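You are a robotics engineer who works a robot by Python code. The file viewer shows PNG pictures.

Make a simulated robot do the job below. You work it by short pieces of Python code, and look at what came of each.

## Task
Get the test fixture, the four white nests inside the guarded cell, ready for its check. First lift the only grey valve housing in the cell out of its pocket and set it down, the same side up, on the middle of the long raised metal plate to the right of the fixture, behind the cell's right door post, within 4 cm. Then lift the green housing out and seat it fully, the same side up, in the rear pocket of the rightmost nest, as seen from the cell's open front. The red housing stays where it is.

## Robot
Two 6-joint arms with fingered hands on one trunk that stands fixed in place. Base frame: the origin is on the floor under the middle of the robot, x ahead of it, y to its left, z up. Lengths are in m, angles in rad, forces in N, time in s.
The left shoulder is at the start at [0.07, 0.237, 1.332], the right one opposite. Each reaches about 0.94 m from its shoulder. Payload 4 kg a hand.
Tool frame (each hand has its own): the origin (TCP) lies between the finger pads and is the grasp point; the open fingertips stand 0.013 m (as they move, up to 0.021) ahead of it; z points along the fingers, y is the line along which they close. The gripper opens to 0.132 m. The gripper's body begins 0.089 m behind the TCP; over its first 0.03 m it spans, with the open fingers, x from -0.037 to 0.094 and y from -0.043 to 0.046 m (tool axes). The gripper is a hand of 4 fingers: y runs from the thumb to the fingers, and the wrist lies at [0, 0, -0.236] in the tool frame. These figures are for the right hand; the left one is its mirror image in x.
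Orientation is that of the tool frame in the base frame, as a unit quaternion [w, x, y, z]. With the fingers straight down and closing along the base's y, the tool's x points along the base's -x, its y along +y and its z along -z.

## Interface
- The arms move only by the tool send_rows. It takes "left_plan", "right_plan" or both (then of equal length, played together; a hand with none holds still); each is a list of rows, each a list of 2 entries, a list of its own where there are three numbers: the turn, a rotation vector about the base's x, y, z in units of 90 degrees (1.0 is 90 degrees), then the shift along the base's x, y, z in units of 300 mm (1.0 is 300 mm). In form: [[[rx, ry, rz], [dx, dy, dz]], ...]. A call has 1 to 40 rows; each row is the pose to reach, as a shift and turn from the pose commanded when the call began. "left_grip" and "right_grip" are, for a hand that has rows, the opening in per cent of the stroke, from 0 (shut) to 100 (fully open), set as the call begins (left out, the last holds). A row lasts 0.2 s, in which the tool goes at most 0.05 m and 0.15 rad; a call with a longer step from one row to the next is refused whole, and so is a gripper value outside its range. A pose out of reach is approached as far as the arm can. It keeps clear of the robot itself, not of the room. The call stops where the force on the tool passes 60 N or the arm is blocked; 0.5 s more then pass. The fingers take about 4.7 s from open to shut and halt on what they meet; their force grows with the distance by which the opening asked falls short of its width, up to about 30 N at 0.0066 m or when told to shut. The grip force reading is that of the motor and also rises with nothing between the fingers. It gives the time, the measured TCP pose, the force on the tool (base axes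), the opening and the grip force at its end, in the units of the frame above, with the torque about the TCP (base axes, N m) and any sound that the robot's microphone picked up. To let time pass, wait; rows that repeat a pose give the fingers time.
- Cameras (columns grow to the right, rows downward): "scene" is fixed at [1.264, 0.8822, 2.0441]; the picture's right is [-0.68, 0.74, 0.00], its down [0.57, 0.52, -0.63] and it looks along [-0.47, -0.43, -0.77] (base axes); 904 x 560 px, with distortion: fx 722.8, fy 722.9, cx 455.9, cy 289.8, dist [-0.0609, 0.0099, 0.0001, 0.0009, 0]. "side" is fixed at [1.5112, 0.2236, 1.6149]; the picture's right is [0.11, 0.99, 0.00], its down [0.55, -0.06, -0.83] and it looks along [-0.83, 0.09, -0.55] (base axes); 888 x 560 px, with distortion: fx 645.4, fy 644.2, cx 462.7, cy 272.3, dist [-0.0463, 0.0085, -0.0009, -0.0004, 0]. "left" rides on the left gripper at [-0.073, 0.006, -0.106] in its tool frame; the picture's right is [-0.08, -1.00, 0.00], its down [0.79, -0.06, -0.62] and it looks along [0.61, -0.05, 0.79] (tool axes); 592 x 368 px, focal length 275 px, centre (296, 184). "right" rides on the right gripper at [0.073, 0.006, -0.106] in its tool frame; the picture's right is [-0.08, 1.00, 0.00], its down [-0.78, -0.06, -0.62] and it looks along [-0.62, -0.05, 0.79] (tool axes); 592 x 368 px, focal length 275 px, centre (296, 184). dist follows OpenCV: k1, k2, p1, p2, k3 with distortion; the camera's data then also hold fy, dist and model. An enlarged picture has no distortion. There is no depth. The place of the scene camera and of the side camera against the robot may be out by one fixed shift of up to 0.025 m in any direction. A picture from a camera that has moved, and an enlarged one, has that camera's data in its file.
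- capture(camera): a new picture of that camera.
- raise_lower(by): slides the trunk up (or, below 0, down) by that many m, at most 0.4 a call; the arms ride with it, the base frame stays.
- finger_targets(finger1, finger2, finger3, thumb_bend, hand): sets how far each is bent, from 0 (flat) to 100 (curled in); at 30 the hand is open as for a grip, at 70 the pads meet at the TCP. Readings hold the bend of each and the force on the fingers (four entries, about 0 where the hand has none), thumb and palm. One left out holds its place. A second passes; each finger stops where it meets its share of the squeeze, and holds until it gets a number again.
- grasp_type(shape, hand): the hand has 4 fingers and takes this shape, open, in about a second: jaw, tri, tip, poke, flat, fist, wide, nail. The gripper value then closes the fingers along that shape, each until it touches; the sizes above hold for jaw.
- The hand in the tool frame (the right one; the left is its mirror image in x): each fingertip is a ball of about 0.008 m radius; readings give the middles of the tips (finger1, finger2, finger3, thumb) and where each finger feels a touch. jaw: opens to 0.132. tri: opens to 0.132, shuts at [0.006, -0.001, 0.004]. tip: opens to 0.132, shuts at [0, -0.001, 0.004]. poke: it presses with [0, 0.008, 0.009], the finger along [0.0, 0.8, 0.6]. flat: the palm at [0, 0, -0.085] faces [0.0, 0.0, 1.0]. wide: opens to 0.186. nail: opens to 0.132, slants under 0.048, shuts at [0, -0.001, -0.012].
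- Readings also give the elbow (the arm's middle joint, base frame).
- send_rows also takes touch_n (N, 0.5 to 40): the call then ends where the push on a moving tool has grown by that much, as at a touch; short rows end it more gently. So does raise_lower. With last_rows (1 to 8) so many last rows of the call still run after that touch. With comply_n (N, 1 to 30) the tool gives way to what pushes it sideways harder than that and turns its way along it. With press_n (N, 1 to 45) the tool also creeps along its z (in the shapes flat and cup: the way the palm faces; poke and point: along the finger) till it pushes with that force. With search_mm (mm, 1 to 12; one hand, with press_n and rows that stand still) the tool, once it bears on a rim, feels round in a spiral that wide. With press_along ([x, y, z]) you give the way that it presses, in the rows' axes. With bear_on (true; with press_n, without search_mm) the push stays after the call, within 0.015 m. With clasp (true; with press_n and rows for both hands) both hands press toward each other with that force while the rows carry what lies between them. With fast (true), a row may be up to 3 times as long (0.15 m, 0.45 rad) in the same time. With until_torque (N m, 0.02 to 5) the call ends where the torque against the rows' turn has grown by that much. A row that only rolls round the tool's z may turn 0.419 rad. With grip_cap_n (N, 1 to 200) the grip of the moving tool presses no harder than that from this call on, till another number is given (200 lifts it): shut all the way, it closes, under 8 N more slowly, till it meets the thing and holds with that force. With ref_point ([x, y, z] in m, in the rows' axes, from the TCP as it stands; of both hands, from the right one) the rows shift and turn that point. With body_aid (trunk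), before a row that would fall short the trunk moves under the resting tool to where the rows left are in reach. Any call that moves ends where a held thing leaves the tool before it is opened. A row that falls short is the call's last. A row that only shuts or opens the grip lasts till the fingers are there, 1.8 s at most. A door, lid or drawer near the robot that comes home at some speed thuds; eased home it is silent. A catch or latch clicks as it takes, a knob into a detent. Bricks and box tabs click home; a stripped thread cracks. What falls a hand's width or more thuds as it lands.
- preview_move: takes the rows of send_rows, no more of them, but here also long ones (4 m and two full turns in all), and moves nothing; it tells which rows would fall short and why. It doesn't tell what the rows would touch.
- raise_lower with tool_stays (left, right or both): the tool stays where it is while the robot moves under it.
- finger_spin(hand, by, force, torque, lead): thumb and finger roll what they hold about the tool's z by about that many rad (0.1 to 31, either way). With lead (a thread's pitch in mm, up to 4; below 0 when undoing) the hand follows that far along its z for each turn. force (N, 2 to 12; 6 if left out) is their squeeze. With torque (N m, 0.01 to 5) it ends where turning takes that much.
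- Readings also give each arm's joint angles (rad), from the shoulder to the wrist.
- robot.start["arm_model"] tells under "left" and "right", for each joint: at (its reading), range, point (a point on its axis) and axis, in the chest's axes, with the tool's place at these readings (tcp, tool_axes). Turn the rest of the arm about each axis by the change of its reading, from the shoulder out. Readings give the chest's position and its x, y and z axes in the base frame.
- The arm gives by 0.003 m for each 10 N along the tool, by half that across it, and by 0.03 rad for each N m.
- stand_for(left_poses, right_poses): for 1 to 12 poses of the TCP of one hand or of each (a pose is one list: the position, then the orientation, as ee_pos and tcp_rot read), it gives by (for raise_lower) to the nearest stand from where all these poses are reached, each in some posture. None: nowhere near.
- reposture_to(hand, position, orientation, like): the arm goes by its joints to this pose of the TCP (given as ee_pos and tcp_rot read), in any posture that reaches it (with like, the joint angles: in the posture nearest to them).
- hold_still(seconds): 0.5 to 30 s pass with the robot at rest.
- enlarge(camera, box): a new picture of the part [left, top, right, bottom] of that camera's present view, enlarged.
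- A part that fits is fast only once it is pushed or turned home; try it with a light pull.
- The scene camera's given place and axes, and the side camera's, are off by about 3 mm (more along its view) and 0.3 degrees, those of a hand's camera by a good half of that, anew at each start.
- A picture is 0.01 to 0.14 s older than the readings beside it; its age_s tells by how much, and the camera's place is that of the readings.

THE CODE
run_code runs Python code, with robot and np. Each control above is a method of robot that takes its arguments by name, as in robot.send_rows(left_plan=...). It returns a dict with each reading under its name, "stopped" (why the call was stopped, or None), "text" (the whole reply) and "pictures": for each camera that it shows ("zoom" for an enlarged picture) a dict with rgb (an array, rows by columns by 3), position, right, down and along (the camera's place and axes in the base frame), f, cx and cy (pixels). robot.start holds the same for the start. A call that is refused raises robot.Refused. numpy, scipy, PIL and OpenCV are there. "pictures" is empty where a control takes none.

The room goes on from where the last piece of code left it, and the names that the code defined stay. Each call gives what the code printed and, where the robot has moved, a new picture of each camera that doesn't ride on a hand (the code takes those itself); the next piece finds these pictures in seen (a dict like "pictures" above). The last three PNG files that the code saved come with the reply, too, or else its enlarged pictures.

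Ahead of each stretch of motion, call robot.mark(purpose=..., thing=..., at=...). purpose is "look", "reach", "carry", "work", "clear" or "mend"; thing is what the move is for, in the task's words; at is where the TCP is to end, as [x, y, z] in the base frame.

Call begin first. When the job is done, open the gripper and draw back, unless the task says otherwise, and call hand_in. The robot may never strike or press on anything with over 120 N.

Request:
begin()

```text
The code runs in /workdir/runs/start0.
time: 0.0
left_ee_pos: [0.4084, 0.5277, 1.3071]
left_tcp_rot: [0.0, 0.0, 1.0, 0.0]
left_force: [0.2, -0.3, -0.6]
left_ft_torque: [-0.01, -0.02, -0.01]
left_grip_width: 0.1317
left_grip_force: 0.1
left_shape: jaw
left_bend: [30.0, 30.0, 30.0, 30.0]
left_finger forces: [0.0, 0.0, 0.0, 0.0, 0.1, 0.0]
left_fingertips: [[-0.023, 0.0741, 0.0047], [-0.0002, 0.0739, 0.0048], [0.0235, 0.074, 0.0055], [-0.0007, -0.0757, 0.004]]
left_joint angles: [0.202, 2.019, 0.0, 1.768, -1.094, 1.684, -1.393]
left_elbow: [0.0702, 0.5626, 1.4913]
right_ee_pos: [0.3311, -0.3327, 1.1128]
right_tcp_rot: [-0.001, 0.0, 1.0, 0.0]
right_force: [0.5, -0.4, 0.0]
right_ft_torque: [0.01, 0.01, -0.01]
right_grip_width: 0.1317
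right_grip_force: 0.0
right_shape: jaw
right_bend: [30.0, 30.0, 30.0, 30.0]
right_finger forces: [0.0, 0.0, 0.1, 0.0, 0.1, 0.1]
right_fingertips: [[0.0232, 0.0736, 0.0057], [0.0008, 0.0745, 0.0051], [-0.0233, 0.0744, 0.0046], [0.0005, -0.0751, 0.0034]]
right_joint angles: [-0.077, 1.93, 0.0, 2.508, -1.415, 1.236, 2.494]
right_elbow: [0.1123, -0.5742, 1.4546]
trunk travel left (down, up): [-0.815, 0.125]
chest position: [0.0006, -0.0001, 1.3317]
chest axes: [[1.0, -0.0001, -0.0002], [0.0001, 1.0, 0.0], [0.0002, 0.0, 1.0]]
at 0 s; pictures: scene, side
```

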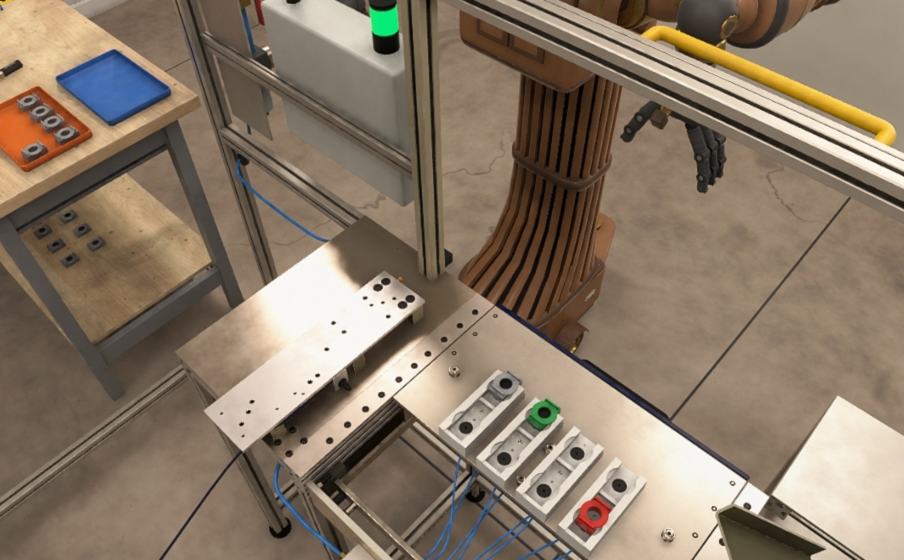

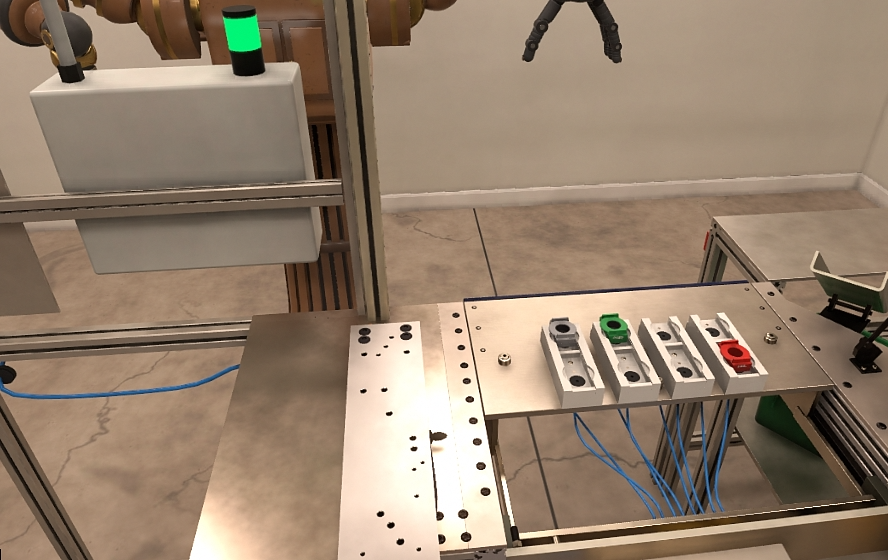

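```python
import numpy as np, json
from PIL import Image
s=robot.start
print(s.keys())
print(s['arm_model'])
for k,v in s['pictures'].items():
    print(k,{a:b for a,b in v.items() if a!='rgb'})
def save(p,name):
    Image.fromarray(p['rgb']).save(name)
l=robot.capture(camera='left')
print(l['text'])
print({a:b for a,b in l['pictures']['left'].items() if a!='rgb'})
save(l['pictures']['left'],'left0.png')
z1=robot.enlarge(camera='scene',box=[420,350,660,560])
z2=robot.enlarge(camera='side',box=[520,290,780,420])
save(z1['pictures']['zoom'],'z1.png');save(z2['pictures']['zoom'],'z2.png')
print(z1['text']);print({a:b for a,b in z1['pictures']['zoom'].items() if a!='rgb'}, z1['pictures']['zoom']['rgb'].shape)
```

```text
dict_keys(['stopped', 'text', 'time', 'left_ee_pos', 'left_tcp_rot', 'left_force', 'left_ft_torque', 'left_grip_width', 'left_grip_force', 'left_shape', 'left_bend', 'left_finger forces', 'left_fingertips', 'left_joint angles', 'left_elbow', 'right_ee_pos', 'right_tcp_rot', 'right_force', 'right_ft_torque', 'right_grip_width', 'right_grip_force', 'right_shape', 'right_bend', 'right_finger forces', 'right_fingertips', 'right_joint angles', 'right_elbow', 'trunk travel left (down, up)', 'chest position', 'chest axes', 'pictures', 'arm_model'])
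{'left': {'at': [0.20193, 2.01847, 0.0, 1.76715, -1.09485, 1.68442, -1.3926], 'range': [[-1.15192, 2.96706], [-0.40143, 2.56563], [0.0, 0.0], [0.03491, 2.51327], [-2.86234, 2.86234], [-2.00713, 2.00713], [-3.00197, 3.00197]], 'point': [[0.0697, 0.1637, 0.0003], [0.0697, 0.2367, 0.0003], [0.0603, 0.3336, 0.0459], [0.0692, 0.5597, 0.1586], [0.1794, 0.5682, 0.1853], [0.4065, 0.5273, 0.2118], [0.4065, 0.5273, 0.1568]], 'axis': [[0.0, -1.0, 0.0], [0.9796, 0.0, 0.2007], [0.0, 0.0, 0.0], [0.1809, 0.4329, -0.8831], [-0.9778, 0.1759, -0.1141], [0.177, 0.9842, 0.0], [-0.0007, 0.0001, 1.0]], 'slides': [False, False, False, False, False, False, False], 'tcp': [0.4067, 0.5273, -0.0246], 'tool_axes': [[-1.0, -0.0002, -0.0007], [-0.0002, 1.0, -0.0001], [0.0007, -0.0001, -1.0]]}, 'right': {'at': [-0.07697, 1.93086, 0.0, 2.50839, -1.41459, 1.23587, 2.49373], 'range': [[-1.15192, 2.96706], [-0.40143, 2.56563], [0.0, 0.0], [0.03491, 2.51327], [-2.86234, 2.86234], [-2.00713, 2.00713], [-3.00197, 3.00197]], 'point': [[0.0697, -0.1638, 0.0003], [0.0697, -0.2368, 0.0003], [0.0726, -0.3374, 0.038], [0.1105, -0.5722, 0.1237], [0.1983, -0.507, 0.0924], [0.3303, -0.3318, 0.0161], [0.3303, -0.3318, -0.0389]], 'axis': [[0.0, -1.0, 0.0], [-0.9971, 0.0, 0.0766], [0.0, 0.0, 0.0], [0.0717, 0.3523, 0.9331], [0.5683, 0.7544, -0.3285], [-0.7986, 0.6019, 0.0008], [-0.0005, 0.0007, -1.0]], 'slides': [False, False, False, False, False, False, False], 'tcp': [0.3302, -0.3316, -0.2203], 'tool_axes': [[-1.0, -0.002, 0.0005], [-0.002, 1.0, 0.0007], [-0.0005, 0.0007, -1.0]]}}
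scene {'position': array([1.264 , 0.8822, 2.0441]), 'right': array([-0.676 ,  0.7369,  0.    ]), 'down': array([ 0.5703,  0.5233, -0.6332]), 'along': array([-0.4666, -0.4281, -0.774 ]), 'f': 722.8, 'cx': 455.9, 'cy': 289.8, 'fy': 722.9, 'dist': array([-0.0609,  0.0099,  0.0001,  0.0009,  0.    ]), 'model': 'radial', 'age_s': 0.075}
right {'position': array([ 0.2579, -0.3258,  1.2172]), 'right': array([ 7.530e-02,  9.971e-01, -7.000e-04]), 'down': array([ 0.786 , -0.0588,  0.6154]), 'along': array([ 0.6136, -0.0468, -0.7882]), 'f': 275.4, 'cx': 296.0, 'cy': 184.0, 'age_s': 0.036}
left {'position': array([0.4795, 0.5328, 1.4125]), 'right': array([ 0.0766, -0.9971,  0.001 ]), 'down': array([-0.7845, -0.0597,  0.6173]), 'along': array([-0.6154, -0.0482, -0.7868]), 'f': 275.4, 'cx': 296.0, 'cy': 184.0, 'age_s': 0.029}
side {'position': array([1.5112, 0.2236, 1.6149]), 'right': array([0.1068, 0.9943, 0.    ]), 'down': array([ 0.5502, -0.0591, -0.8329]), 'along': array([-0.8282,  0.089 , -0.5534]), 'f': 645.4, 'cx': 462.7, 'cy': 272.3, 'fy': 644.2, 'dist': array([-0.0463,  0.0085, -0.0009, -0.0004,  0.    ]), 'model': 'radial', 'age_s': 0.063}
taken
{'position': array([0.4795, 0.5328, 1.4125]), 'right': array([ 0.0766, -0.9971,  0.001 ]), 'down': array([-0.7845, -0.0597,  0.6173]), 'along': array([-0.6154, -0.0482, -0.7868]), 'f': 275.4, 'cx': 296.0, 'cy': 184.0, 'age_s': 0.029}
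2.64 times; it has an f, cx and cy of its own
{'position': array([1.264 , 0.8822, 2.0441]), 'right': array([-0.676 ,  0.7369,  0.    ]), 'down': array([ 0.5703,  0.5233, -0.6332]), 'along': array([-0.4666, -0.4281, -0.774 ]), 'f': 1911.5, 'cx': 226.8, 'cy': -159.4, 'age_s': 0.075} (564, 904, 3)
at 0 s; pictures: left0.png, z1.png, z2.png
```

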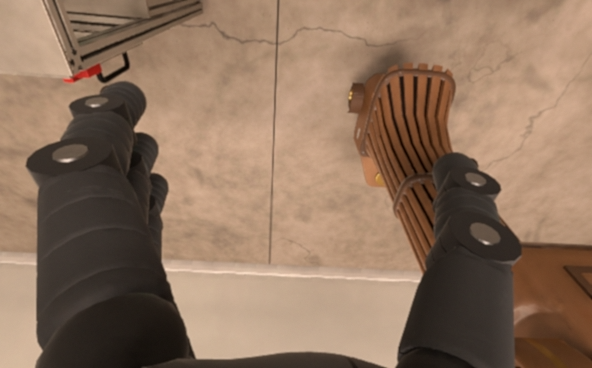

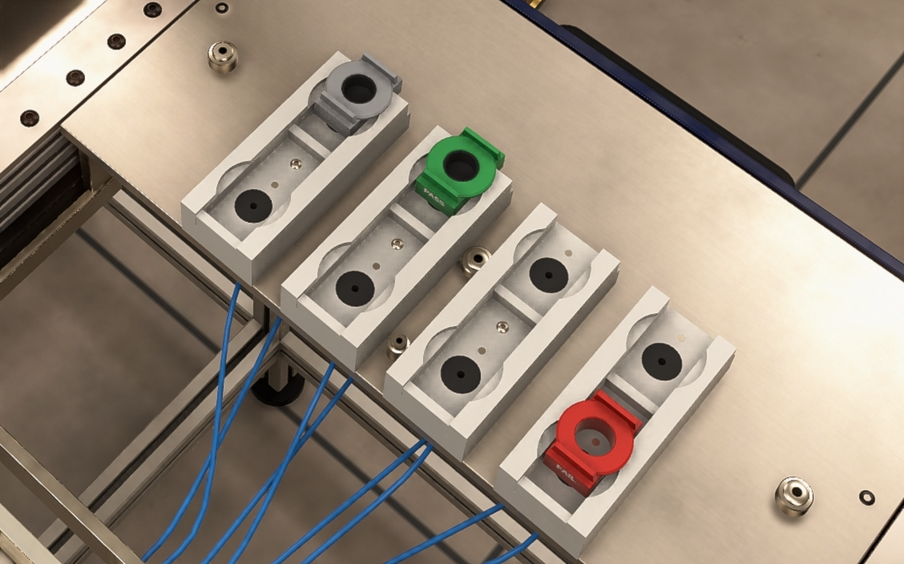

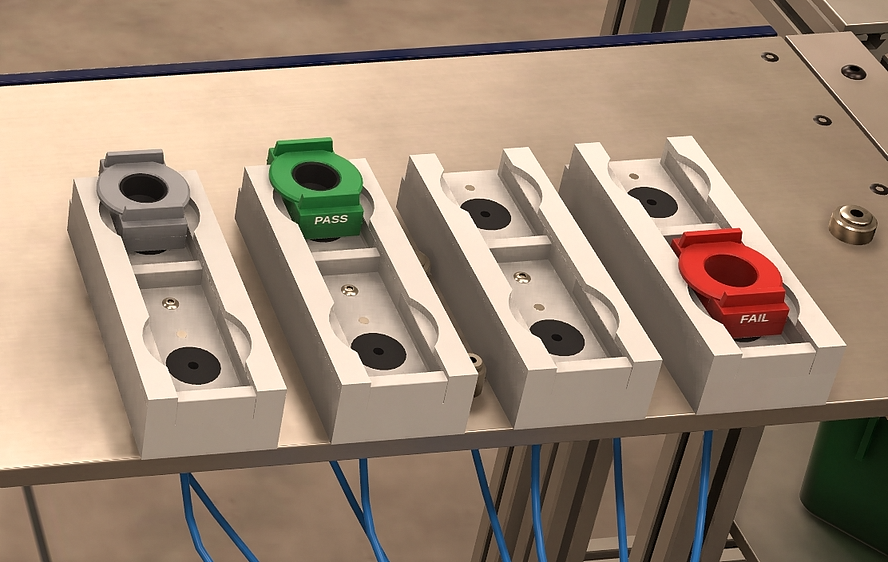

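```python
import cv2
Z={}
def zoom(cam,box,name):
    r=robot.enlarge(camera=cam,box=box); p=r['pictures']['zoom']; Z[name]=p; save(p,name+'.png'); print(name,r['text'],p['rgb'].shape); return p
def ray(p,u,v):
    if 'dist' in p and p.get('dist') is not None:
        K=np.array([[p['f'],0,p['cx']],[0,p.get('fy',p['f']),p['cy']],[0,0,1.]])
        x,y=cv2.undistortPoints(np.array([[[u,v]]],float),K,np.array(p['dist'],float))[0,0]
    else:
        x,y=(u-p['cx'])/p['f'],(v-p['cy'])/p['f']
    d=np.array(p['along'])+x*np.array(p['right'])+y*np.array(p['down'])
    return np.array(p['position'],float),d/np.linalg.norm(d)
def proj(p,P):
    P=np.atleast_2d(np.array(P,float))-p['position']
    z=P@p['along'];x=P@p['right']/z;y=P@p['down']/z
    if 'dist' in p and p.get('dist') is not None:
        k1,k2,p1,p2,k3=p['dist'];r2=x*x+y*y;f=1+k1*r2+k2*r2*r2+k3*r2**3
        x,y=x*f+2*p1*x*y+p2*(r2+2*x*x),y*f+p1*(r2+2*y*y)+2*p2*x*y
    return np.c_[p['cx']+p['f']*x,p['cy']+p.get('fy',p['f'])*y]
def tri(*obs):
    A=np.zeros((3,3));b=np.zeros(3);R=[]
    for p,u,v in obs:
        o,d=ray(p,u,v);M=np.eye(3)-np.outer(d,d);A+=M;b+=M@o;R.append((o,M))
    X=np.linalg.solve(A,b)
    return X.round(4),[round(float(np.linalg.norm(M@(X-o))),4) for o,M in R]
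def onz(p,u,v,z):
    o,d=ray(p,u,v);return (o+d*(z-o[2])/d[2]).round(4)
zoom('scene',[450,355,600,449],'sA')
zoom('side',[520,300,668,393],'dA')
```

```text
sA 5.96 times; it has an f, cx and cy of its own (564, 904, 3)
dA 5.94 times; it has an f, cx and cy of its own (562, 888, 3)
at 0 s; pictures: sA.png, dA.png
```

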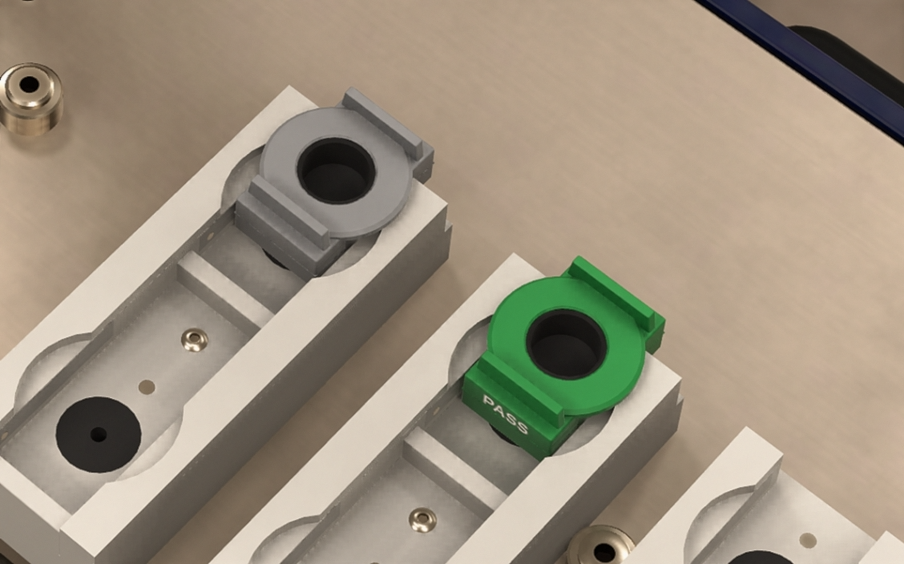

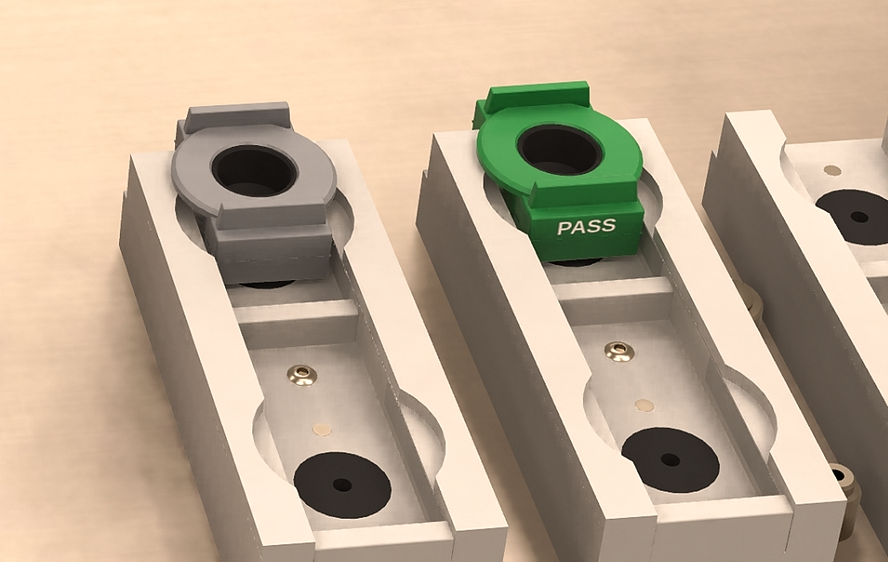

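```python
sA,dA=Z['sA'],Z['dA']
F={'grey hole':((336,171),(254.5,171)),
'green hole':((567,344),(560,150.5)),
'rear pad1':((98.5,434.5),(342.5,485)),
'screw1':((194,338),(302,372)),
'screw2':((423,518),(620,348)),
'dot1':((146.5,387),(322,429)),
'n1 front right top corner':((290,85),(131,154)),
'n1 front left top':((447,203),(349,139)),
'n2 front right top':((515,253),(433,133)),
'n2 front left top':((681,378),(647,119)),
'n3 front right top':((747,427),(725,113)),
'green rib far right top':((579,257),(490,87)),
'green rib far left top':((655,316),(587,82)),
'grey rib far right top':((351,88),(189,107)),
'grey rib far left top':((424,144),(288,102)),
}
for k,(a,b) in F.items(): print(k,tri((sA,*a),(dA,*b)))
zoom('scene',[425,390,575,484],'sB')
zoom('side',[530,335,678,428],'dB')
zoom('side',[660,310,808,403],'dC')
```

```text
grey hole (array([0.6952, 0.4812, 0.9419]), [0.0039, 0.0039])
green hole (array([0.6949, 0.5688, 0.9418]), [0.0036, 0.0036])
rear pad1 (array([0.8005, 0.4809, 0.9218]), [0.0038, 0.0038])
screw1 (array([0.7582, 0.4807, 0.9232]), [0.0039, 0.0039])
screw2 (array([0.7583, 0.5683, 0.9237]), [0.0037, 0.0037])
dot1 (array([0.7795, 0.4808, 0.922 ]), [0.0038, 0.0038])
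n1 front right top corner (array([0.6793, 0.4497, 0.9381]), [0.0038, 0.0038])
n1 front left top (array([0.6803, 0.5121, 0.9393]), [0.0036, 0.0036])
n2 front right top (array([0.6791, 0.5372, 0.9381]), [0.0039, 0.0039])
n2 front left top (array([0.68  , 0.5993, 0.939 ]), [0.0036, 0.0036])
n3 front right top (array([0.6795, 0.6227, 0.9386]), [0.0038, 0.0038])
green rib far right top (array([0.6724, 0.5548, 0.9478]), [0.0041, 0.0041])
green rib far left top (array([0.6728, 0.5832, 0.9476]), [0.0042, 0.0042])
grey rib far right top (array([0.6724, 0.4674, 0.9477]), [0.0042, 0.0042])
grey rib far left top (array([0.6725, 0.4961, 0.9472]), [0.0043, 0.0043])
sB 5.94 times; it has an f, cx and cy of its own (564, 904, 3)
dB 5.93 times; it has an f, cx and cy of its own (562, 888, 3)
dC 5.82 times; it has an f, cx and cy of its own (562, 888, 3)
at 0 s; pictures: sB.png, dB.png, dC.png
```

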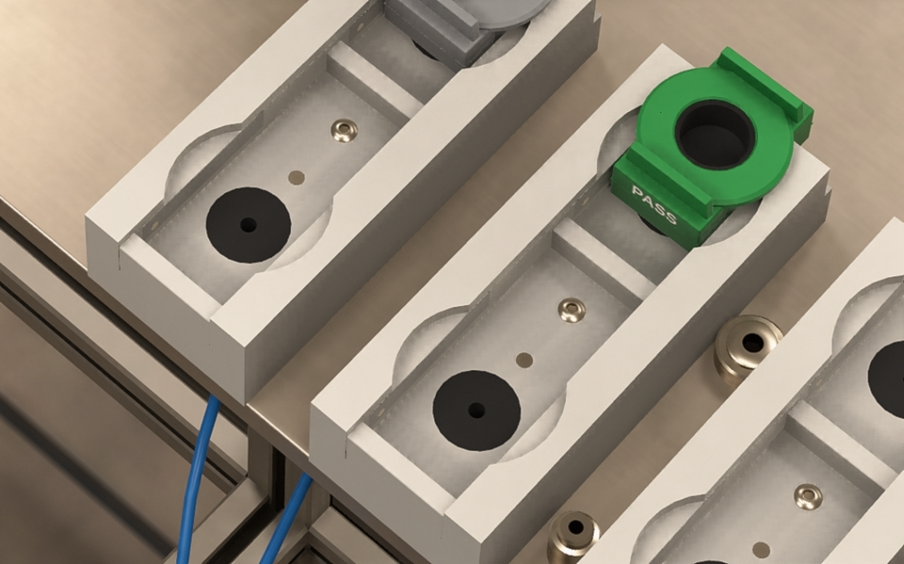

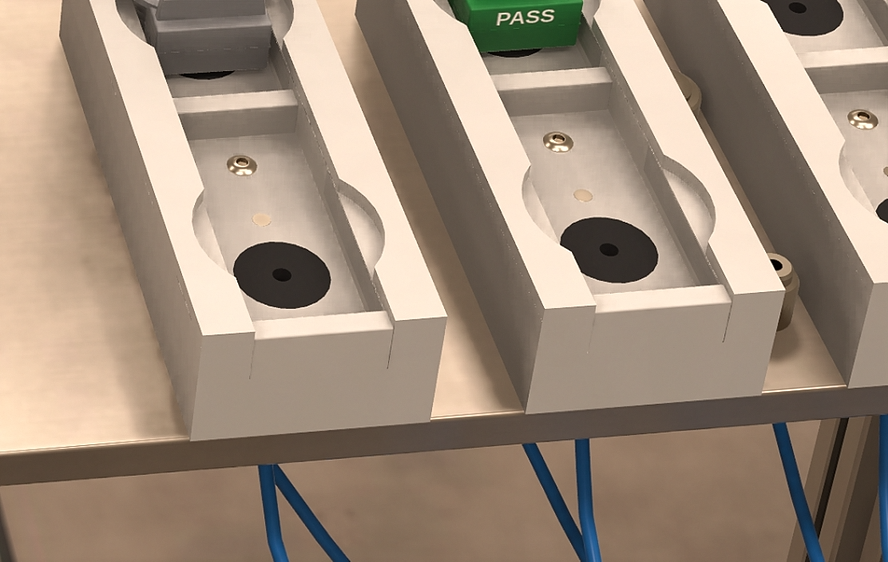

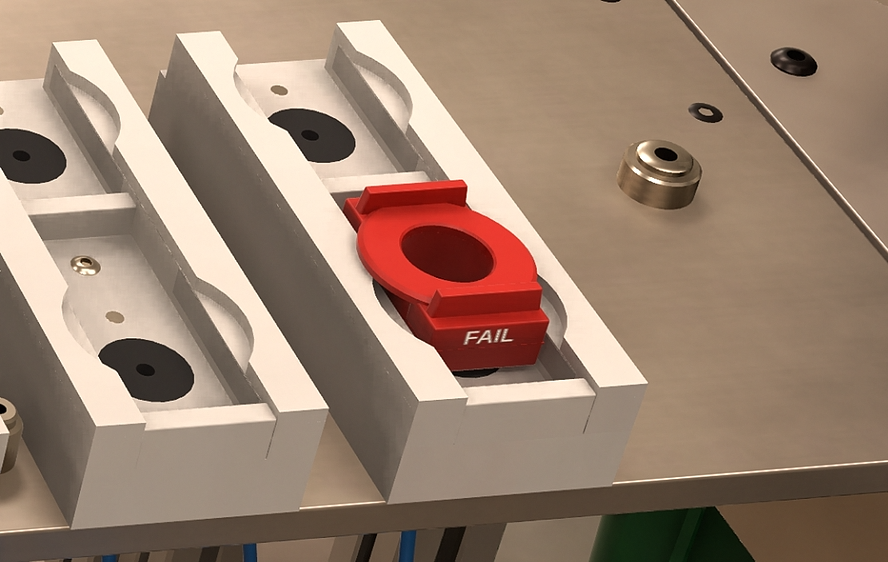

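```python
zoom('scene',[530,450,680,544],'sC')
zoom('scene',[610,90,760,200],'sH')
zoom('side',[500,0,648,93],'dH')
```

```text
sC 5.83 times; it has an f, cx and cy of its own (564, 904, 3)
sH 5.01 times; it has an f, cx and cy of its own (564, 904, 3)
dH 5.88 times; it has an f, cx and cy of its own (562, 888, 3)
at 0 s; pictures: sC.png, sH.png, dH.png
```

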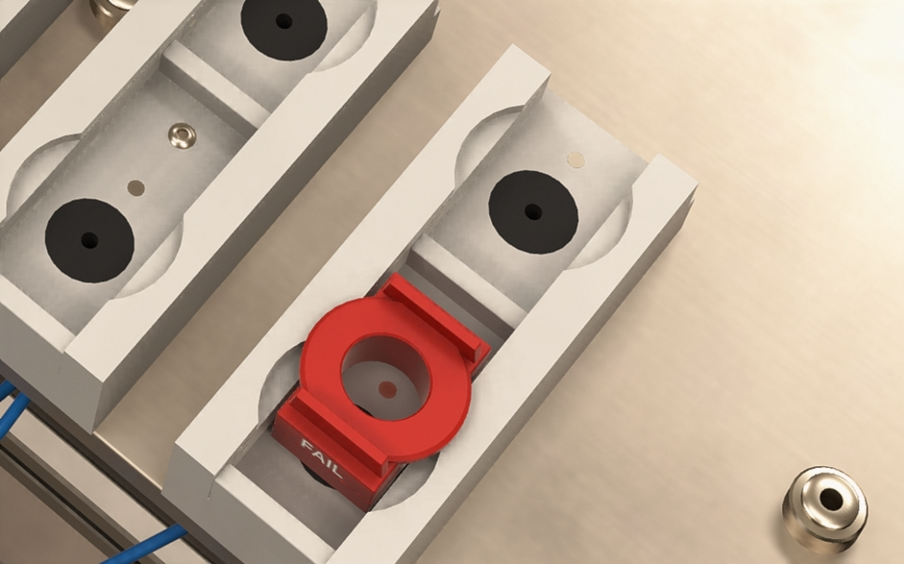

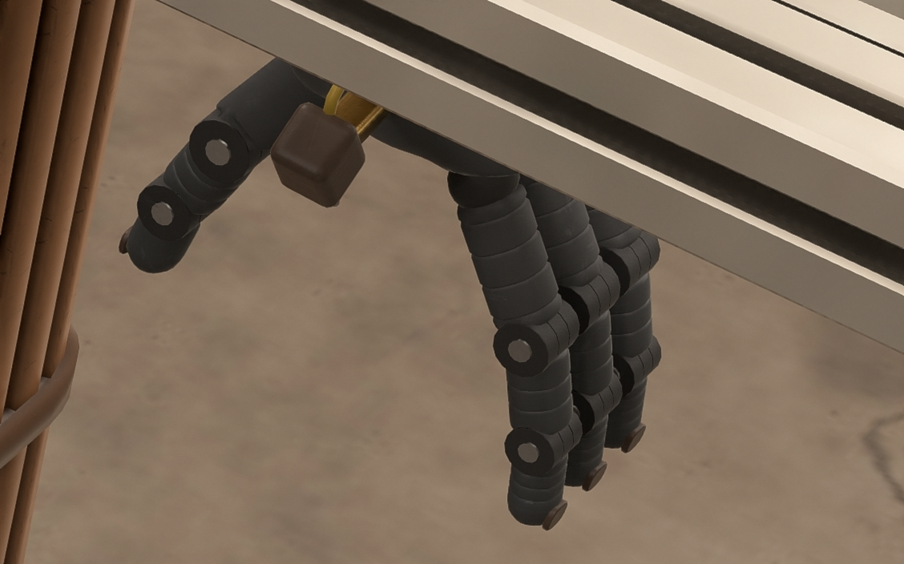

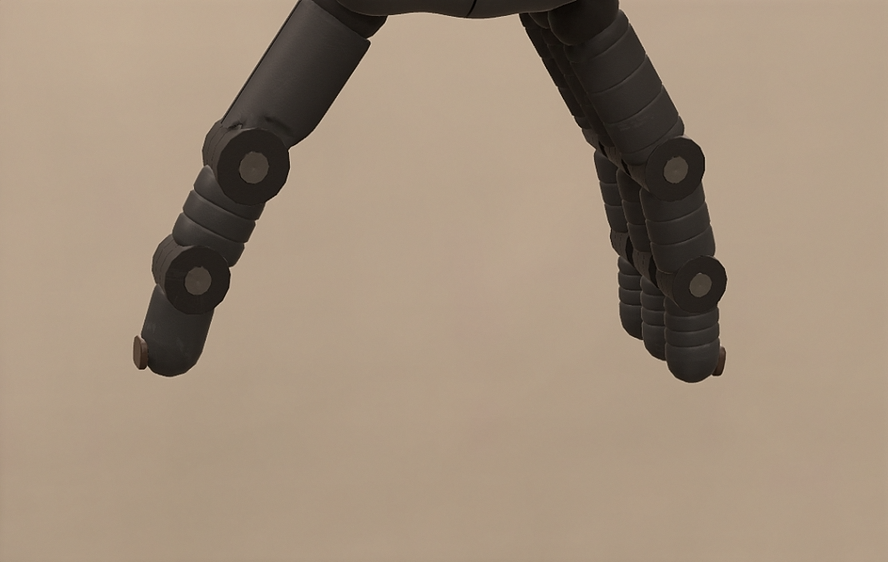

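```python
zoom('scene',[170,240,490,470],'sP')
zoom('side',[230,290,600,560],'dP')
save(robot.start['pictures']['right'],'right0.png')
```

```text
sP 2.42 times; it has an f, cx and cy of its own (564, 904, 3)
dP 2.04 times; it has an f, cx and cy of its own (562, 888, 3)
at 0 s; pictures: sP.png, dP.png, right0.png
```

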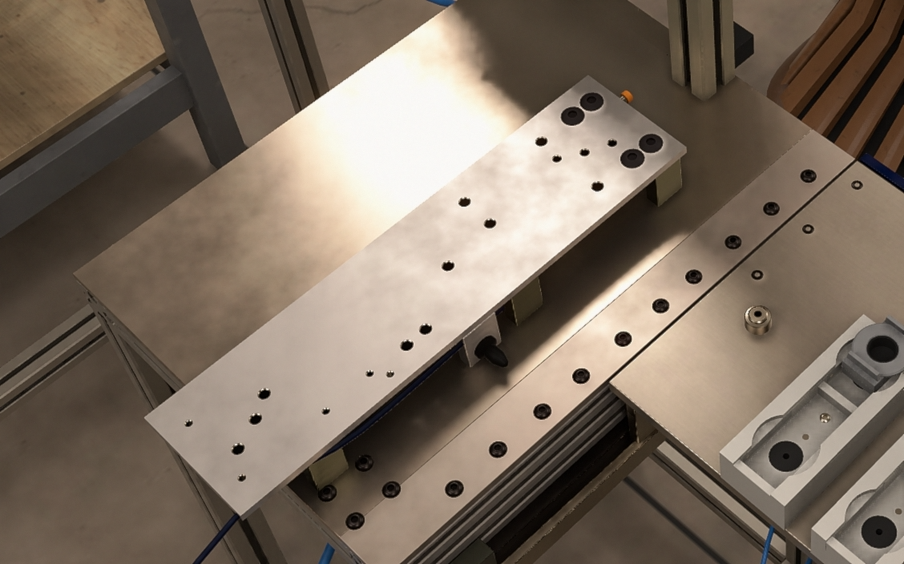

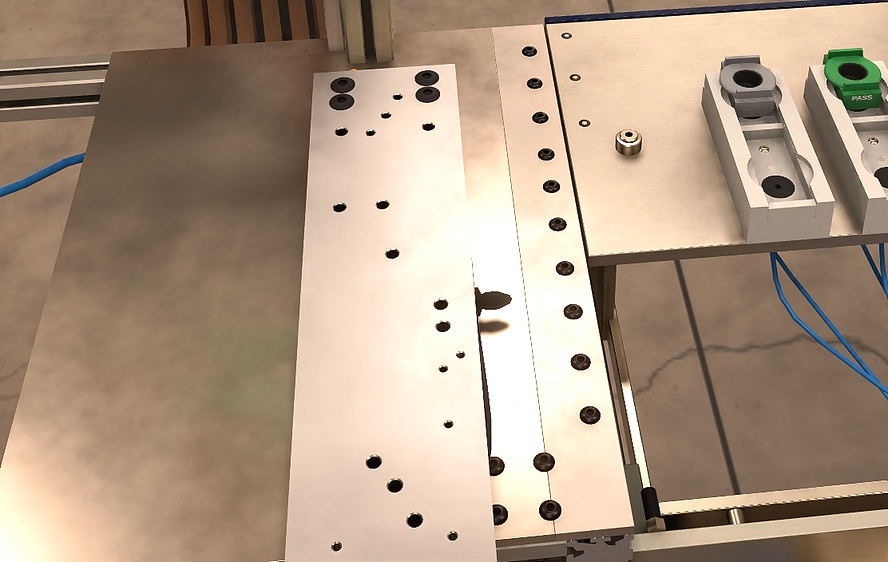

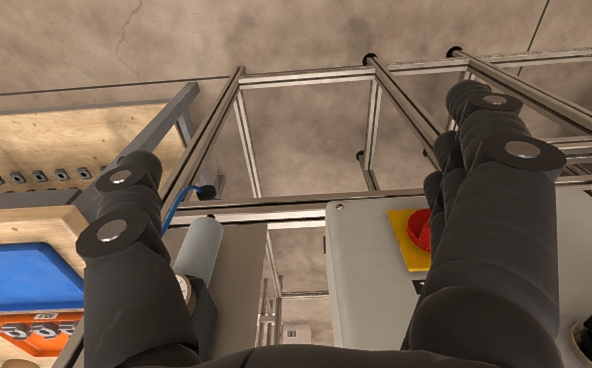

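```python
from scipy.spatial.transform import Rotation as Rot
def qR(q): return Rot.from_quat([q[1],q[2],q[3],q[0]])
def Rq(R): 
    q=R.as_quat(); return [float(q[3]),float(q[0]),float(q[1]),float(q[2])]
sP,dP,sH,dH,sB,dB,sC,dC=[Z[k] for k in 'sP dP sH dH sB dB sC dC'.split()]
for k,(a,b) in {'plate front right':((588,75),(313,73)),'plate front left':((686,149),(455,64)),'h1':((464.5,202),(339.5,207.5)),'h2':((490,223.5),(382.5,204.5)),'h3':((448,266),(392,254)),'h4':((426,329),(441,304)),'h5':((407,345.5),(443,326.5)),'h6':((264.5,393.5),(374,462)),'h7':((238,449),(415,520.5)),'h8':((189,423.5),(336.5,546.5)),'h9':((242,478),(453,536)),'post corner':((703,100),(390,62)),'table screw':((757,275),(584.5,123)),'blue':((862,158),(546,20))}.items(): print(k,tri((sP,*a),(dP,*b)))
s=robot.start
R=qR(s['left_tcp_rot']);tips=R.apply(s['left_fingertips'])+s['left_ee_pos']
print(tips)
print(proj(sH,tips));print(proj(dH,tips))
for k,(a,b) in {'f1':((535,500),(692,357)),'thumb':((158,244),(171,347)),'f1 dip':((527,453),(700,284)),'f1 pip':((519,350),(676,170)),'t dip':((162,213),(197,281)),'t pip':((218,152),(253,166))}.items(): print(k,tri((sH,*a),(dH,*b)))
for k,(a,b) in {'red hole':((386,377),(448,253.5)),'n4 front pad':((533.5,212),(310,135)),'n3 rear pad':((89.5,240.5),(146,369.5)),'n4 dot':((575.5,160),(279,90)),'n4 fl':((698,183),(379,20)),'n4 rr':((175,443),(419,402)),'rib far r':((393,272),(366,186)),'rib far l':((480,341),(466,181)),'rib near r':((292,402),(440,296)),'rib near l':((382,465),(541,290))}.items(): print(k,tri((sC,*a),(dC,*b)))
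for k,(a,b) in {'n1 rr':((85,216),(202,335)),'n1 rl':((245,346),(446,317)),'n1 rl bottom':((245,404),(431,420)),'n1 r inner':((119,244),(253,333)),'n1 l inner':((211,318),(393,321)),'rec R front':((243,123),(204,189)),'rec R rear':((165,196),(234,277)),'rec L front':((333,197),(338,178)),'rec L rear':((262,271),(373,269)),'div R':((339,41),(174,99)),'div L':((424,105),(293,90)),'rear wall L':((221,304),(386,311)),'pad':((248.5,225),(282,275))}.items(): print(k,tri((sB,*a),(dB,*b)))
```

```text
plate front right (array([0.6596, 0.1313, 0.9483]), [0.005, 0.005])
plate front left (array([0.661 , 0.246 , 0.9488]), [0.0051, 0.0051])
h1 (array([0.816 , 0.1554, 0.948 ]), [0.0045, 0.0045])
h2 (array([0.8165, 0.1858, 0.9483]), [0.0044, 0.0044])
h3 (array([0.8646, 0.1919, 0.9476]), [0.0043, 0.0043])
h4 (array([0.9129, 0.2232, 0.9479]), [0.0041, 0.0041])
h5 (array([0.9315, 0.2236, 0.9475]), [0.0041, 0.0041])
h6 (array([1.0271, 0.1791, 0.9467]), [0.0038, 0.0038])
h7 (array([1.0672, 0.2017, 0.9466]), [0.0037, 0.0037])
h8 (array([1.0781, 0.1586, 0.9457]), [0.004, 0.004])
h9 (array([1.0791, 0.2223, 0.9467]), [0.0037, 0.0037])
post corner (array([0.5852, 0.1904, 0.8975]), [0.0044, 0.0044])
table screw (array([0.6886, 0.349 , 0.9009]), [0.0042, 0.0042])
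blue (array([0.543 , 0.3334, 0.9012]), [0.0048, 0.0048])
[[0.4314 0.6018 1.3024]
 [0.4086 0.6016 1.3023]
 [0.3849 0.6017 1.3016]
 [0.4091 0.452  1.3031]]
[[483.88910153 507.12611164]
 [522.66902819 468.95206366]
 [562.54064608 432.00161573]
 [109.31124035 253.03912986]]
[[681.38800173 393.65011204]
 [657.27544992 372.20414054]
 [633.81262055 352.65722568]
 [158.09447487 385.19672366]]
f1 (array([0.4195, 0.6102, 1.3068]), [0.0033, 0.0033])
thumb (array([0.3964, 0.4601, 1.3077]), [0.0033, 0.0033])
f1 dip (array([0.4296, 0.6064, 1.33  ]), [0.0035, 0.0035])
f1 pip (array([0.4301, 0.5946, 1.362 ]), [0.0031, 0.0031])
t dip (array([0.4077, 0.4644, 1.3291]), [0.0035, 0.0035])
t pip (array([0.4089, 0.4785, 1.3606]), [0.0037, 0.0037])
red hole (array([0.786 , 0.7408, 0.9431]), [0.0033, 0.0033])
n4 front pad (array([0.7099, 0.7406, 0.9228]), [0.0035, 0.0035])
n3 rear pad (array([0.801 , 0.6539, 0.9228]), [0.0035, 0.0035])
n4 dot (array([0.6889, 0.7405, 0.9229]), [0.0036, 0.0036])
n4 fl (array([0.68  , 0.7715, 0.9396]), [0.0036, 0.0036])
n4 rr (array([0.8372, 0.7094, 0.9392]), [0.0034, 0.0034])
rib far r (array([0.7639, 0.726 , 0.95  ]), [0.0031, 0.0031])
rib far l (array([0.7639, 0.7547, 0.9495]), [0.0028, 0.0028])
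rib near r (array([0.8101, 0.7265, 0.9492]), [0.0045, 0.0045])
rib near l (array([0.8085, 0.7547, 0.9483]), [0.0034, 0.0034])
n1 rr (array([0.8367, 0.4496, 0.938 ]), [0.0041, 0.0041])
n1 rl (array([0.8365, 0.5118, 0.9381]), [0.0035, 0.0035])
n1 rl bottom (array([0.8364, 0.5122, 0.9022]), [0.0034, 0.0034])
n1 r inner (array([0.8363, 0.4628, 0.937 ]), [0.004, 0.004])
n1 l inner (array([0.8361, 0.4984, 0.9375]), [0.0038, 0.0038])
rec R front (array([0.7834, 0.4629, 0.9378]), [0.0038, 0.0038])
rec R rear (array([0.8166, 0.4625, 0.9379]), [0.0037, 0.0037])
rec L front (array([0.784 , 0.4986, 0.9385]), [0.004, 0.004])
rec L rear (array([0.8151, 0.499 , 0.936 ]), [0.0033, 0.0033])
div R (array([0.7424, 0.4644, 0.934 ]), [0.0032, 0.0032])
div L (array([0.7418, 0.4974, 0.9339]), [0.003, 0.003])
rear wall L (array([0.8312, 0.4977, 0.9369]), [0.0032, 0.0032])
pad (array([0.8005, 0.4808, 0.9217]), [0.0038, 0.0038])
at 0 s; pictures: none, as the robot has not moved
```

```python
def big(p,box,name,k=3):
    im=Image.fromarray(p['rgb']).crop(box); im=im.resize((im.width*k,im.height*k),Image.BICUBIC); im.save(name)
big(sA,(430,240,700,480),'b1.png',4)
big(dA,(450,70,720,310),'b2.png',4)
big(dC,(320,160,620,420),'b3.png',4)
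```

```text
at 0 s; pictures: b1.png, b2.png, b3.png
```

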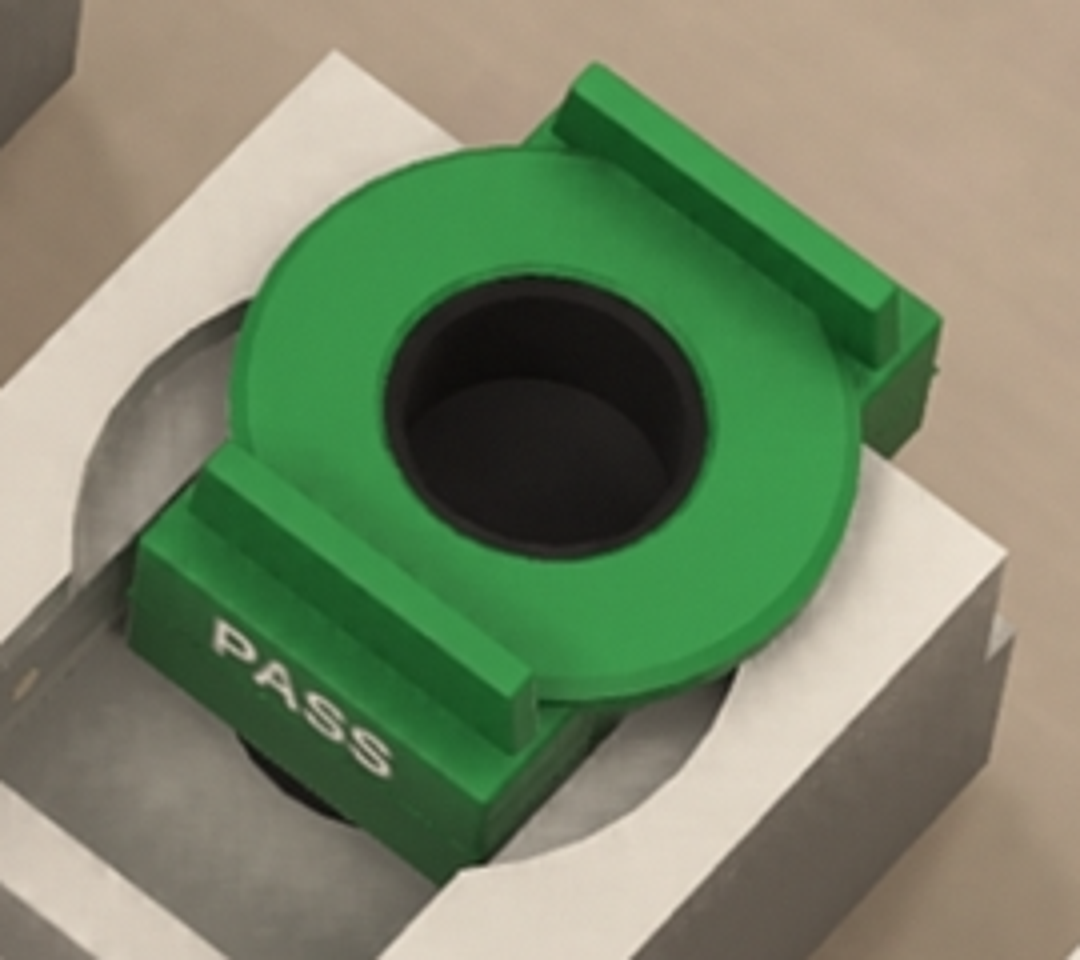

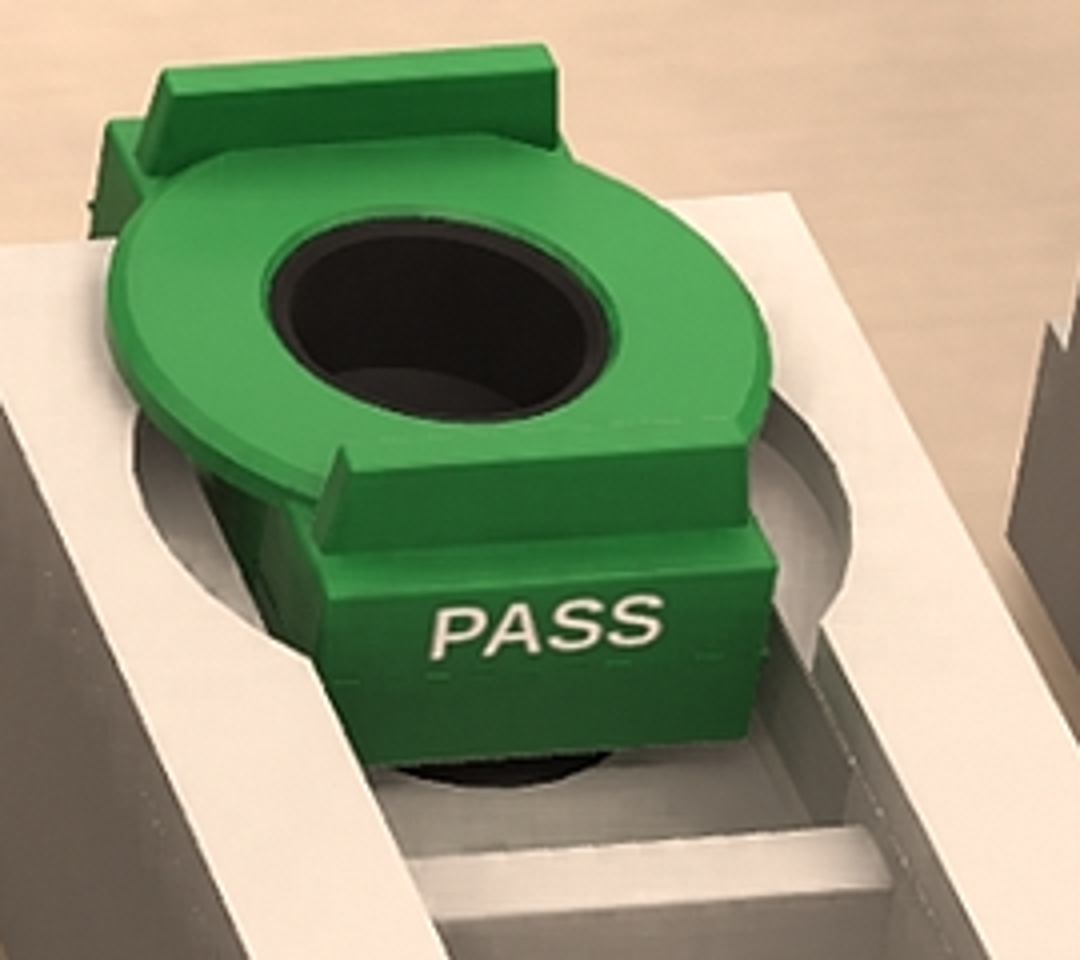

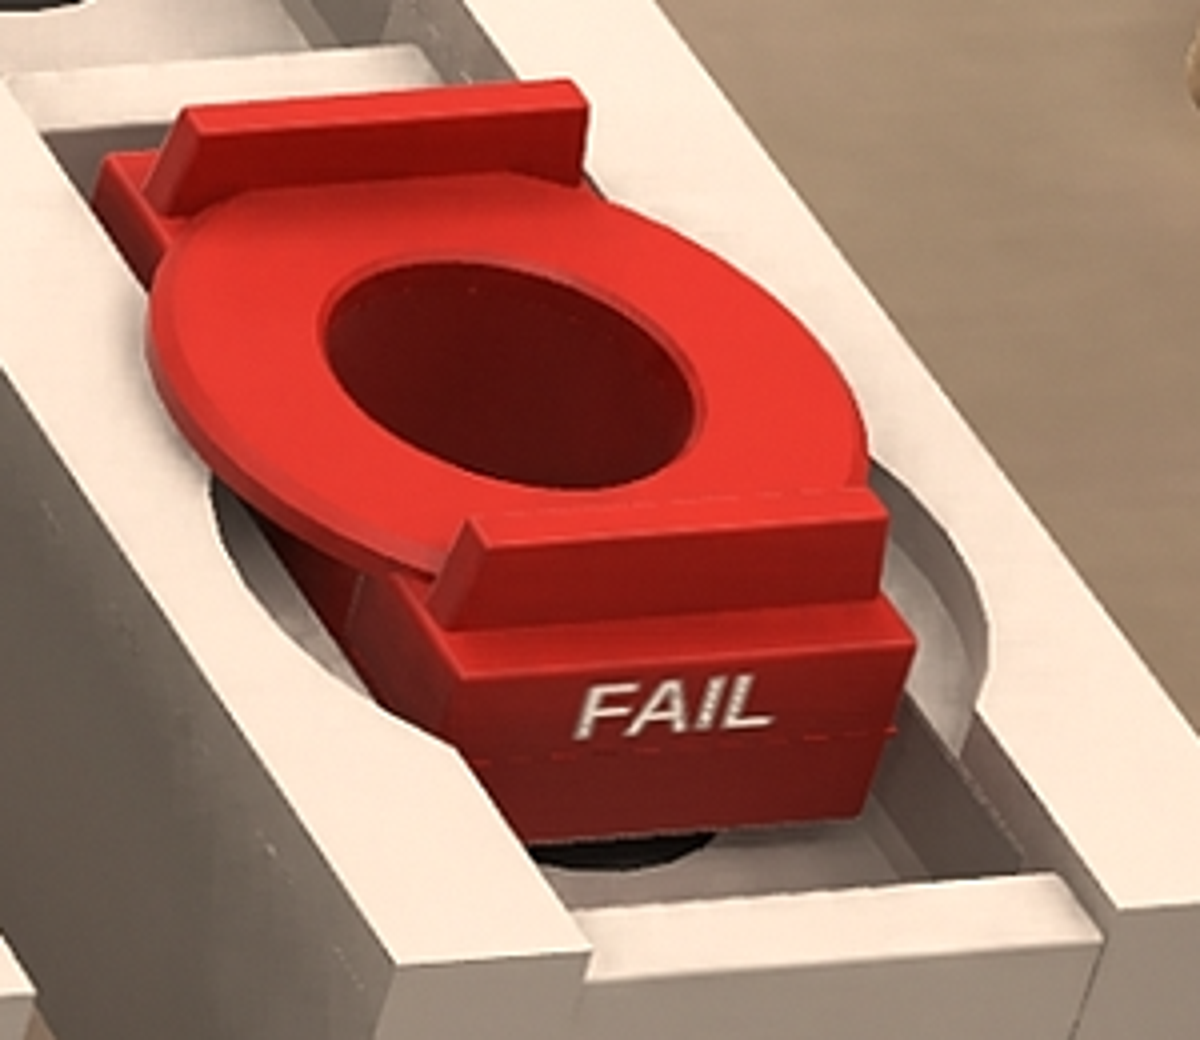

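```python
def b1(u,v): return (sA,430+u/4-0.375,240+v/4-0.375)
def b2(u,v): return (dA,450+u/4-0.375,70+v/4-0.375)
def b3(u,v): return (dC,320+u/4-0.375,160+v/4-0.375)
def onx(p,u,v,x):
    o,d=ray(p,u,v);return (o+d*(x-o[0])/d[0]).round(4)
def ony(p,u,v,y):
    o,d=ray(p,u,v);return (o+d*(y-o[1])/d[1]).round(4)
for k,(a,b) in {'body rear R top':((140,543),(330,598)),'body rear L top':((485,803),(777,567)),'rib rear R top':((208,463),(352,473)),'rib rear L top':((510,697),(748,443)),'rib rear R bot':((188,512),(325,552)),'rib rear L bot':((508,755),(745,523)),'rib front R top':((597,62),(163,69)),'rib front L top':((897,282),(545,44)),'hole':((547,417),(440,319))}.items(): print(k,tri(b1(*a),b2(*b)))
print('bottom L', onx(*b2(750,738),0.7222),onx(*b1(440,885),0.7222),onx(*b1(128,643),0.7222))
print('top L', onx(*b2(777,567),0.7222),onx(*b1(485,803),0.7222),onx(*b1(140,543),0.7222))
print('front top',onz(*b1(943,320),0.94),onz(*b1(485,803),0.94),onz(*b2(108,121),0.94),onz(*b2(330,598),0.94))
print('flange',onz(*b2(106,300),0.941),onz(*b2(774,360),0.941),onz(*b2(440,319),0.941))
# top views
def topview(p,z,x0,x1,y0,y1,res=0.0002):
    xs=np.arange(x1,x0,-res);ys=np.arange(y1,y0,-res)
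    X,Y=np.meshgrid(xs,ys,indexing='ij')
    uv=proj(p,np.c_[X.ravel(),Y.ravel(),np.full(X.size,z)]).astype(np.float32)
    return cv2.remap(p['rgb'],uv[:,0].reshape(X.shape),uv[:,1].reshape(X.shape),cv2.INTER_CUBIC)
Image.fromarray(np.hstack([topview(sC,0.939,0.66,0.85,0.69,0.79),topview(sC,0.923,0.66,0.85,0.69,0.79)])).save('t1.png')
Image.fromarray(np.hstack([topview(sB,0.938,0.66,0.85,0.43,0.62)])).save('t2.png')
big(dB,(150,70,450,400),'b4.png',3)
```

```text
body rear R top (array([0.7222, 0.5528, 0.9404]), [0.0038, 0.0038])
body rear L top (array([0.722 , 0.5844, 0.9404]), [0.0036, 0.0036])
rib rear R top (array([0.7176, 0.5546, 0.9477]), [0.0036, 0.0036])
rib rear L top (array([0.718 , 0.5825, 0.9482]), [0.0037, 0.0037])
rib rear R bot (array([0.718 , 0.5538, 0.9408]), [0.004, 0.004])
rib rear L bot (array([0.7182, 0.5834, 0.9412]), [0.0037, 0.0037])
rib front R top (array([0.6723, 0.5547, 0.9481]), [0.0038, 0.0038])
rib front L top (array([0.6725, 0.5824, 0.9484]), [0.0036, 0.0036])
hole (array([0.6951, 0.5686, 0.9422]), [0.0038, 0.0038])
bottom L [0.7222 0.5814 0.9291] [0.7222 0.5829 0.9188] [0.7222 0.5537 0.9189]
top L [0.7222 0.5811 0.9443] [0.7222 0.5852 0.934 ] [0.7222 0.5534 0.9334]
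front top [0.6715 0.5871 0.94  ] [0.7251 0.5868 0.94  ] [0.6628 0.5517 0.94  ] [0.7171 0.5517 0.94  ]
flange [0.6843 0.5452 0.941 ] [0.6959 0.59   0.941 ] [0.6889 0.5681 0.941 ]
at 0 s; pictures: t1.png, t2.png, b4.png
```

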